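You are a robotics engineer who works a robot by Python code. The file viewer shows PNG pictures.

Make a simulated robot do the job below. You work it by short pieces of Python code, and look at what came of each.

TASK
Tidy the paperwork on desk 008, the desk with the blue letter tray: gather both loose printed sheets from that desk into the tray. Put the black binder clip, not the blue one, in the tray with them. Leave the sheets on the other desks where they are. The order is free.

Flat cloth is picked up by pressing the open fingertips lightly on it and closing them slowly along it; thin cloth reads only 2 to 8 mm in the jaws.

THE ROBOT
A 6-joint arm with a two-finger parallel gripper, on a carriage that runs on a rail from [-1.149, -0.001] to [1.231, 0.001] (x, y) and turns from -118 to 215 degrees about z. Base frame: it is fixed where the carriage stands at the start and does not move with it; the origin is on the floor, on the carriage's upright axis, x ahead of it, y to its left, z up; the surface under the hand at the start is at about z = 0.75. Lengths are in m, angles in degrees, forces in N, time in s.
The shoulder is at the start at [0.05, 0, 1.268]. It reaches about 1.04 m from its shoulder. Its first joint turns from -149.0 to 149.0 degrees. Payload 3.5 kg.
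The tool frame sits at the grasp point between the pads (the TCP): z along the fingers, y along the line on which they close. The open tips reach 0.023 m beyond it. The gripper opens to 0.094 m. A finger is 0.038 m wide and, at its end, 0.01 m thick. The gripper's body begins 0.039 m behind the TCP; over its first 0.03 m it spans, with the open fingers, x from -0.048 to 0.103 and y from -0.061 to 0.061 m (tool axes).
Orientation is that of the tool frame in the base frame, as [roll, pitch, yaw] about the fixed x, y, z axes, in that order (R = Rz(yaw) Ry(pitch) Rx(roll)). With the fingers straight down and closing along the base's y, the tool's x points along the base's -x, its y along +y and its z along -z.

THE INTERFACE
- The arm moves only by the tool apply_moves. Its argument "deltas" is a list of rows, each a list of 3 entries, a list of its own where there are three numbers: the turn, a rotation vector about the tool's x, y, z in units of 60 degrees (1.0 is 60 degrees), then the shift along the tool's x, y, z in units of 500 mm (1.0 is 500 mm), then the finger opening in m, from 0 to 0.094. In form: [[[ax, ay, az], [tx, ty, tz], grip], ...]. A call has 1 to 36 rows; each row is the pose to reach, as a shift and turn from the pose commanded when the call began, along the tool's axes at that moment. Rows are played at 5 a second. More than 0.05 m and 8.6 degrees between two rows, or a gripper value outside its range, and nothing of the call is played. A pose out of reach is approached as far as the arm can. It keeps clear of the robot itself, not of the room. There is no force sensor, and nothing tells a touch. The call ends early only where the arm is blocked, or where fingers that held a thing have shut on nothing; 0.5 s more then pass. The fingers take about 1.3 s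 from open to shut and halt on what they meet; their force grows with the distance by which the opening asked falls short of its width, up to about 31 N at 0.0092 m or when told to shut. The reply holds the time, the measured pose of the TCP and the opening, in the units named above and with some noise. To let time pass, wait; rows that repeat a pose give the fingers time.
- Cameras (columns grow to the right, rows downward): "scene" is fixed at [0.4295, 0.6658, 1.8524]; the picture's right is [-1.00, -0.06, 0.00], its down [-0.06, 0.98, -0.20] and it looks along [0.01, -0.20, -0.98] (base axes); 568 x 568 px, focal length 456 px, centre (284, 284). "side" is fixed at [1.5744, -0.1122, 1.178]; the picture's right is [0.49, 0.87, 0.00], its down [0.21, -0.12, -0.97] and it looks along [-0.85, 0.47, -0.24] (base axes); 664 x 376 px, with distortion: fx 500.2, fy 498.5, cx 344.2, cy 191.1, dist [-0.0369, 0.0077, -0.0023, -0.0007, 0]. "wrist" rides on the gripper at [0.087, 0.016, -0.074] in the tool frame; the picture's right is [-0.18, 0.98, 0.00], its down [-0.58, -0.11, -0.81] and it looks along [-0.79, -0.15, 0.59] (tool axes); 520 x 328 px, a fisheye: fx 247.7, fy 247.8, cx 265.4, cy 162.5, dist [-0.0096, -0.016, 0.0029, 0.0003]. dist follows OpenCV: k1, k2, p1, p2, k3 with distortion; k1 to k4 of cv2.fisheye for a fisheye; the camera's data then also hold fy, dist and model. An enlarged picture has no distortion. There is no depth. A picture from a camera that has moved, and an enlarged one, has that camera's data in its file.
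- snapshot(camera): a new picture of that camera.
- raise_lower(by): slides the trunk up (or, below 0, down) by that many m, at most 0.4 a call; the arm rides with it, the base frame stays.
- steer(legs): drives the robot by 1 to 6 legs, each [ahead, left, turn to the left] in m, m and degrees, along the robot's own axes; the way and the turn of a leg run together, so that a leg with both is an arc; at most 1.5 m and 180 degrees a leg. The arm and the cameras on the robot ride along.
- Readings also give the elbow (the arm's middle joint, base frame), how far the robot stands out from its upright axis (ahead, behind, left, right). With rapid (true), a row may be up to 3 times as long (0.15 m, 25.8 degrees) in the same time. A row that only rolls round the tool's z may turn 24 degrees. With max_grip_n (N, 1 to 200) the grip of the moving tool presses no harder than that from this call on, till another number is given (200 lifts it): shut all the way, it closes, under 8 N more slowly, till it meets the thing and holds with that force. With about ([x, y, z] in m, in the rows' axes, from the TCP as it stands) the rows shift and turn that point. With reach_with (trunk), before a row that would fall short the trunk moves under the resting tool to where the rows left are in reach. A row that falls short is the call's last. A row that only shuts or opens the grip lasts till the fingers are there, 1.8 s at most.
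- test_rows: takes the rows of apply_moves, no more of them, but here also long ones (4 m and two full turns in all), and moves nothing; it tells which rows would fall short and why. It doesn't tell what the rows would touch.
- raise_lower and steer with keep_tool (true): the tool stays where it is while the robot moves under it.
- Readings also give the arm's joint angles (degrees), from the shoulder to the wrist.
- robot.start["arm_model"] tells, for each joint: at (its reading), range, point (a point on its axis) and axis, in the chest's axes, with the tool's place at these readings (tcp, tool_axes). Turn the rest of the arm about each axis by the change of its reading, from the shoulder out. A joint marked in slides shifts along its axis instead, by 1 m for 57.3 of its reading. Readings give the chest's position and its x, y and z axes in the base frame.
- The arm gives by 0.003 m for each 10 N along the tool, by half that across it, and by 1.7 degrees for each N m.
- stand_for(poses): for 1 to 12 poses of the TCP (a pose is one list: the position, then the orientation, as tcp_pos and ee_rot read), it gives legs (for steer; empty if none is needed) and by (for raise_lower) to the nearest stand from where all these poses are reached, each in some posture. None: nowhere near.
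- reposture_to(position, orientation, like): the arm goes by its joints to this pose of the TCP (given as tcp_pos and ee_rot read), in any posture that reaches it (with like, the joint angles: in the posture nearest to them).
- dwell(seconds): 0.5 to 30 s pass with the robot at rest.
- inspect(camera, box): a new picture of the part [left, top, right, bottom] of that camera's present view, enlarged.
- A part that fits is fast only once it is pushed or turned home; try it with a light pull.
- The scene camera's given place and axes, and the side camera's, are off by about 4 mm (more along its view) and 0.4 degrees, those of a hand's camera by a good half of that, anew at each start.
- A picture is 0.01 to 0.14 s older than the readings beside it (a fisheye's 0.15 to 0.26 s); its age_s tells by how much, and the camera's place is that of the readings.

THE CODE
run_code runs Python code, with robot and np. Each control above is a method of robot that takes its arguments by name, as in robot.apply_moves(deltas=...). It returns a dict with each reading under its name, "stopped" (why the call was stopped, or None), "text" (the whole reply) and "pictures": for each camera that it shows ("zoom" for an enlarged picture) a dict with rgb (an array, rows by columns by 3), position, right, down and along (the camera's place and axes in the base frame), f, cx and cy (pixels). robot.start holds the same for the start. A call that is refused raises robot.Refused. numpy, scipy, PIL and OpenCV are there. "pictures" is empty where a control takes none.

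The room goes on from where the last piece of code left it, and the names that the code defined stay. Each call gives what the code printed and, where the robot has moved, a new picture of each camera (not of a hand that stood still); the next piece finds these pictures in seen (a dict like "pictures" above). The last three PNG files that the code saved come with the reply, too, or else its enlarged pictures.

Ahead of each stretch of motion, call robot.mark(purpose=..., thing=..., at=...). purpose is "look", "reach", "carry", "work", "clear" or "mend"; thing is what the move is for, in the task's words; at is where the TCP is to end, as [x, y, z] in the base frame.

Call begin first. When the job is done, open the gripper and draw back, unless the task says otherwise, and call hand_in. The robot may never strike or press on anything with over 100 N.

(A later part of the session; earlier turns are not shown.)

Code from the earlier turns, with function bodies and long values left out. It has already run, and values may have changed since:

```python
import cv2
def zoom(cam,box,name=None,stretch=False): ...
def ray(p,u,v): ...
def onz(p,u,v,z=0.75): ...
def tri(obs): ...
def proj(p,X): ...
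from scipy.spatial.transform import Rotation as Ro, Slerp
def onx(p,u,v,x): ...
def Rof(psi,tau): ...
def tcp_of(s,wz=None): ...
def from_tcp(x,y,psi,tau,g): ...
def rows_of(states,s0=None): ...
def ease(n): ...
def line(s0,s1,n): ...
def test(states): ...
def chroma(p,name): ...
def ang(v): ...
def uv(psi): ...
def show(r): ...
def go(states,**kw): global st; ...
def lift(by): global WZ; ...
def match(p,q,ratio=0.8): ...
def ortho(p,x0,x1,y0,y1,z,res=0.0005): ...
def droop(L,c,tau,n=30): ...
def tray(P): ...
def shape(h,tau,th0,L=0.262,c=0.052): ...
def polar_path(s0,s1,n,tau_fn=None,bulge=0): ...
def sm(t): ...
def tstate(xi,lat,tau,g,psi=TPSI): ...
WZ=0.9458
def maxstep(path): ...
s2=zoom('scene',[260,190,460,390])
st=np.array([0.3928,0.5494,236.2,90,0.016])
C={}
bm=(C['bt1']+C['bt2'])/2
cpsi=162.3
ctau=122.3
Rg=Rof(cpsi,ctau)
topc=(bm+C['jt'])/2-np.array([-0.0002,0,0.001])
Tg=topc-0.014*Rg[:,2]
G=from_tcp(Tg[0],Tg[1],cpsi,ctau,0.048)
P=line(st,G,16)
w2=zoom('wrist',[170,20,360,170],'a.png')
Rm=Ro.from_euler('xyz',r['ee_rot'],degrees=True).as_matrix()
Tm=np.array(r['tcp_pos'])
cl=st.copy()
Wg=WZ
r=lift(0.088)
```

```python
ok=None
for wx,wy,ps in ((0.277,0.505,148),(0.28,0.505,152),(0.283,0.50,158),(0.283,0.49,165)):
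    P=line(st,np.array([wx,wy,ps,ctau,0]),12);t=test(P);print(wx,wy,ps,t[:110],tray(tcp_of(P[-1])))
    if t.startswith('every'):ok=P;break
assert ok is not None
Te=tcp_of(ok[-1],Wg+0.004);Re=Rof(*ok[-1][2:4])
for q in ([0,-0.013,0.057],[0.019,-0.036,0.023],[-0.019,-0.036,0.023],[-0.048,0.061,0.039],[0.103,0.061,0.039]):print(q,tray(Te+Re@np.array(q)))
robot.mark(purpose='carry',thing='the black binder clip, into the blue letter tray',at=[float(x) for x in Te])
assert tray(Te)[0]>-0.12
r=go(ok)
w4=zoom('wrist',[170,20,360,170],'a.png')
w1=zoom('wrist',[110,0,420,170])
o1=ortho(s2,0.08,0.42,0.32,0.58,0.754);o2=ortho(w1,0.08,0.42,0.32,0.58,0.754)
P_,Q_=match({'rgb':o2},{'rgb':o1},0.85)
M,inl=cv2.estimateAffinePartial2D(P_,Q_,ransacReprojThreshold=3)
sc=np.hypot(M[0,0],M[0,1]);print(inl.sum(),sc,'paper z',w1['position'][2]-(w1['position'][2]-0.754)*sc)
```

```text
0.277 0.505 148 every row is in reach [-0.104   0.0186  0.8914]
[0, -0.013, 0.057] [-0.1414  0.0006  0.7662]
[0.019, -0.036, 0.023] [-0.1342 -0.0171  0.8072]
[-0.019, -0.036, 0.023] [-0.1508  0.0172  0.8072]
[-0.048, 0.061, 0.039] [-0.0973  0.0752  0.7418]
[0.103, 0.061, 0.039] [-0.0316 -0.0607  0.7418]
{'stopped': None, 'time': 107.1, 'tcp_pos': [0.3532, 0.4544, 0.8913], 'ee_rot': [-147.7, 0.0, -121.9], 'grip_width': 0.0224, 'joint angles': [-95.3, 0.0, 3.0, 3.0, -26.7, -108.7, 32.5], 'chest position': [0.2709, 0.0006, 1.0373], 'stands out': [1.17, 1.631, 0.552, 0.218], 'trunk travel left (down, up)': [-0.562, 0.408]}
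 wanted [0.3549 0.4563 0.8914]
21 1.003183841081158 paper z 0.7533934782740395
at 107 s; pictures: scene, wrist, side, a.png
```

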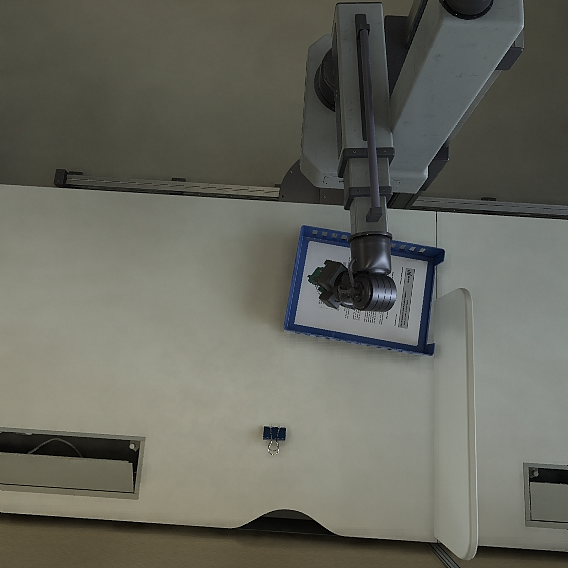

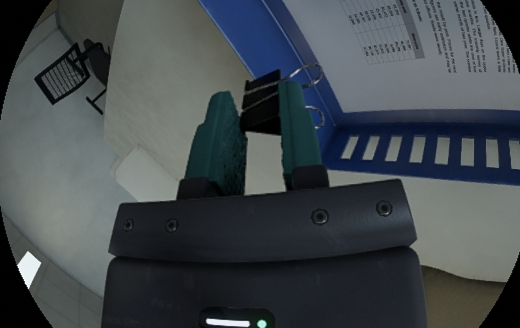

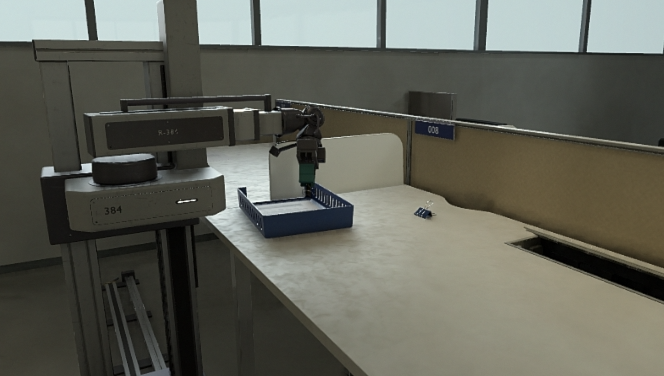

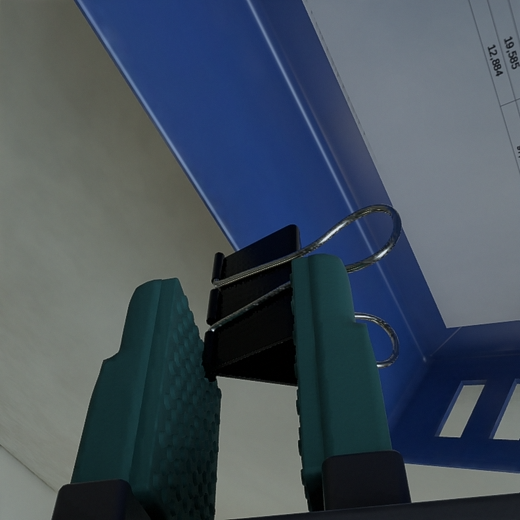

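```python
r=lift(Wg+0.0045-WZ)
w5=zoom('wrist',[170,20,360,170],'c.png')
robot.mark(purpose='clear',thing='the black binder clip in the tray',at=[float(x) for x in tcp_of(st,WZ+0.17)])
op=st.copy();op[4]=0.05
r=go([op])
w6=zoom('wrist',[170,20,360,170],'a.png')
```

```text
{'stopped': None, 'time': 108.7, 'tcp_pos': [0.3528, 0.4552, 0.8077], 'ee_rot': [-147.6, 0.0, -121.8], 'grip_width': 0.0224, 'joint angles': [-95.2, 0.0, 3.0, 3.0, -26.8, -108.7, 32.4], 'chest position': [0.271, 0.0008, 0.953], 'stands out': [1.17, 1.631, 0.552, 0.218], 'trunk travel left (down, up)': [-0.478, 0.492]}
 wanted [0.3549 0.4563 0.8079]
{'stopped': None, 'time': 109.6, 'tcp_pos': [0.3529, 0.4554, 0.8077], 'ee_rot': [-147.6, 0.0, -121.8], 'grip_width': 0.0504, 'joint angles': [-95.2, 0.0, 3.0, 3.0, -26.8, -108.7, 32.4], 'chest position': [0.271, 0.0009, 0.9531], 'stands out': [1.17, 1.631, 0.552, 0.218], 'trunk travel left (down, up)': [-0.478, 0.492]}
 wanted [0.3549 0.4563 0.8079]
at 110 s; pictures: scene, wrist, side, c.png, a.png
```

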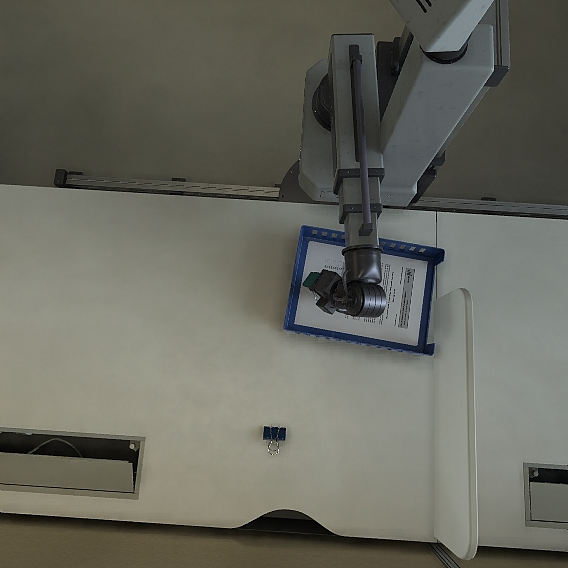

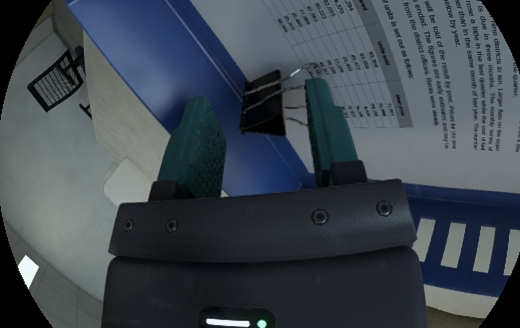

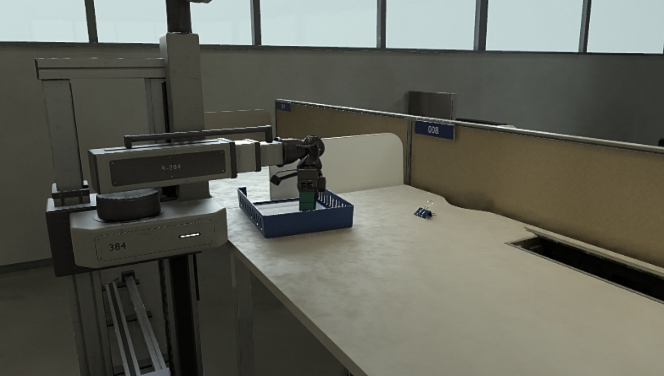

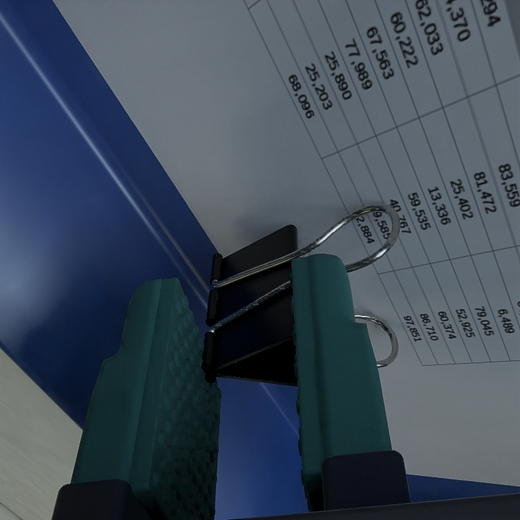

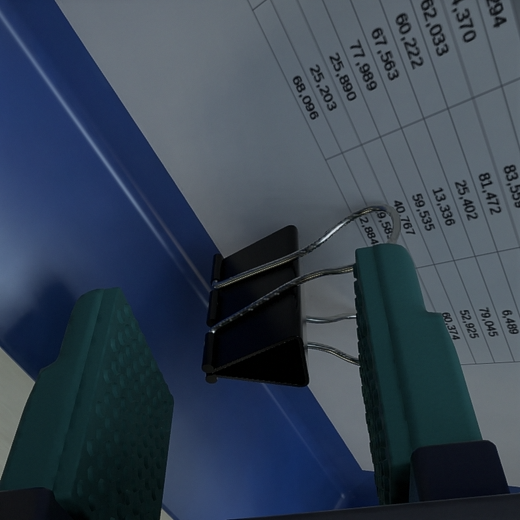

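```python
r=lift(0.17)
s4=zoom('scene',[260,190,460,390],'a.png',(0.2,99.9))
w7=zoom('wrist',[200,0,480,180],'b.png')
s5=zoom('side',[170,110,470,290],'c.png',(0.2,99))
```

```text
{'stopped': None, 'time': 112.2, 'tcp_pos': [0.354, 0.4554, 0.9776], 'ee_rot': [-147.7, -0.1, -121.8], 'grip_width': 0.0504, 'joint angles': [-95.2, 0.0, 3.0, 3.1, -26.7, -108.7, 32.4], 'chest position': [0.2726, -0.0003, 1.1238], 'stands out': [1.17, 1.631, 0.552, 0.218], 'trunk travel left (down, up)': [-0.648, 0.322]}
 wanted [0.3549 0.4563 0.9779]
at 112 s; pictures: scene, wrist, side, a.png, b.png, c.png
```

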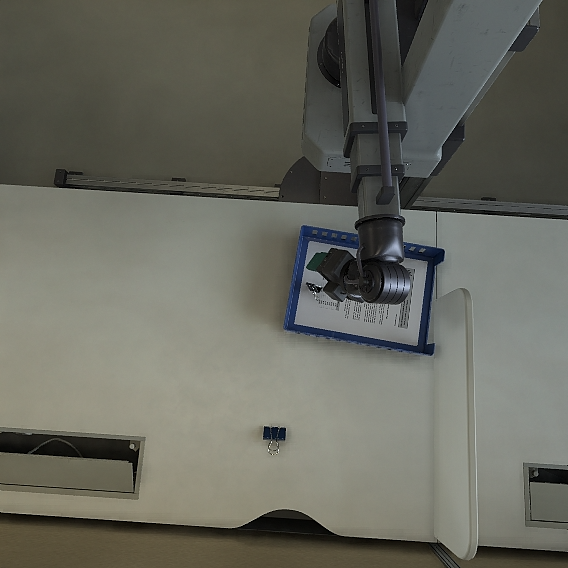

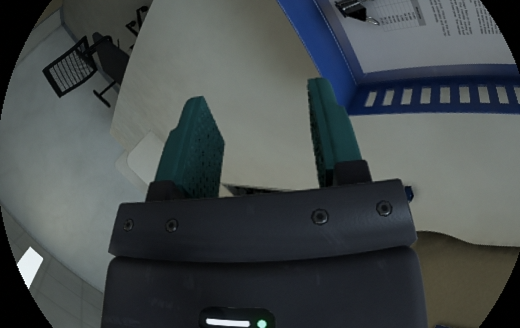

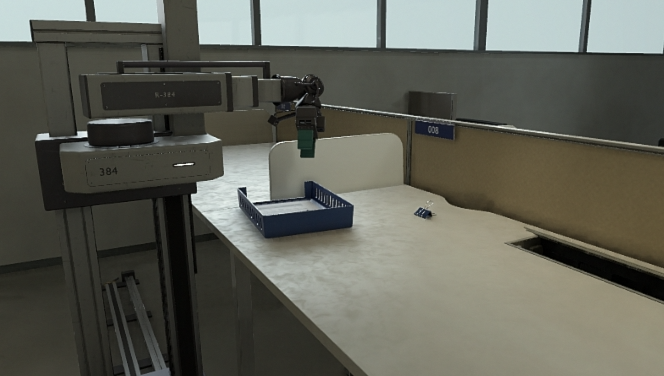

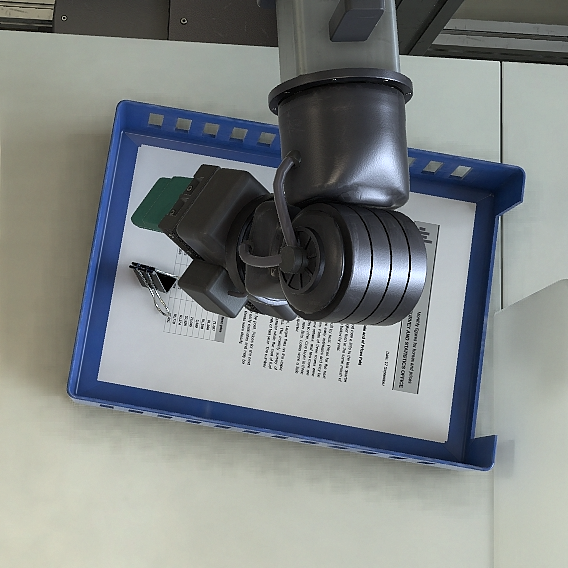

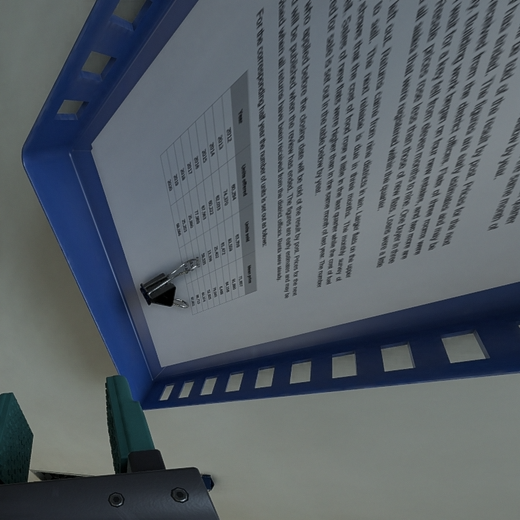

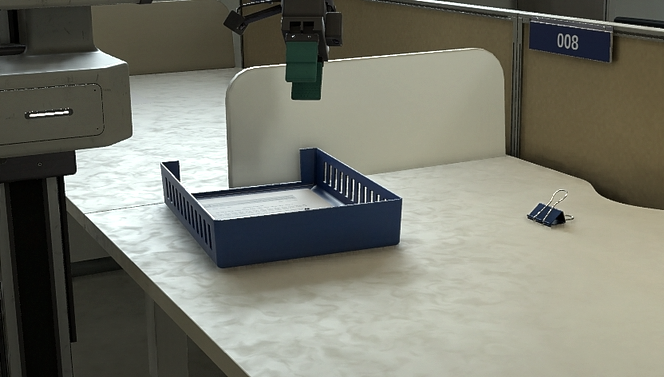

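Request:
hand_in()

```text
Handed in.
```

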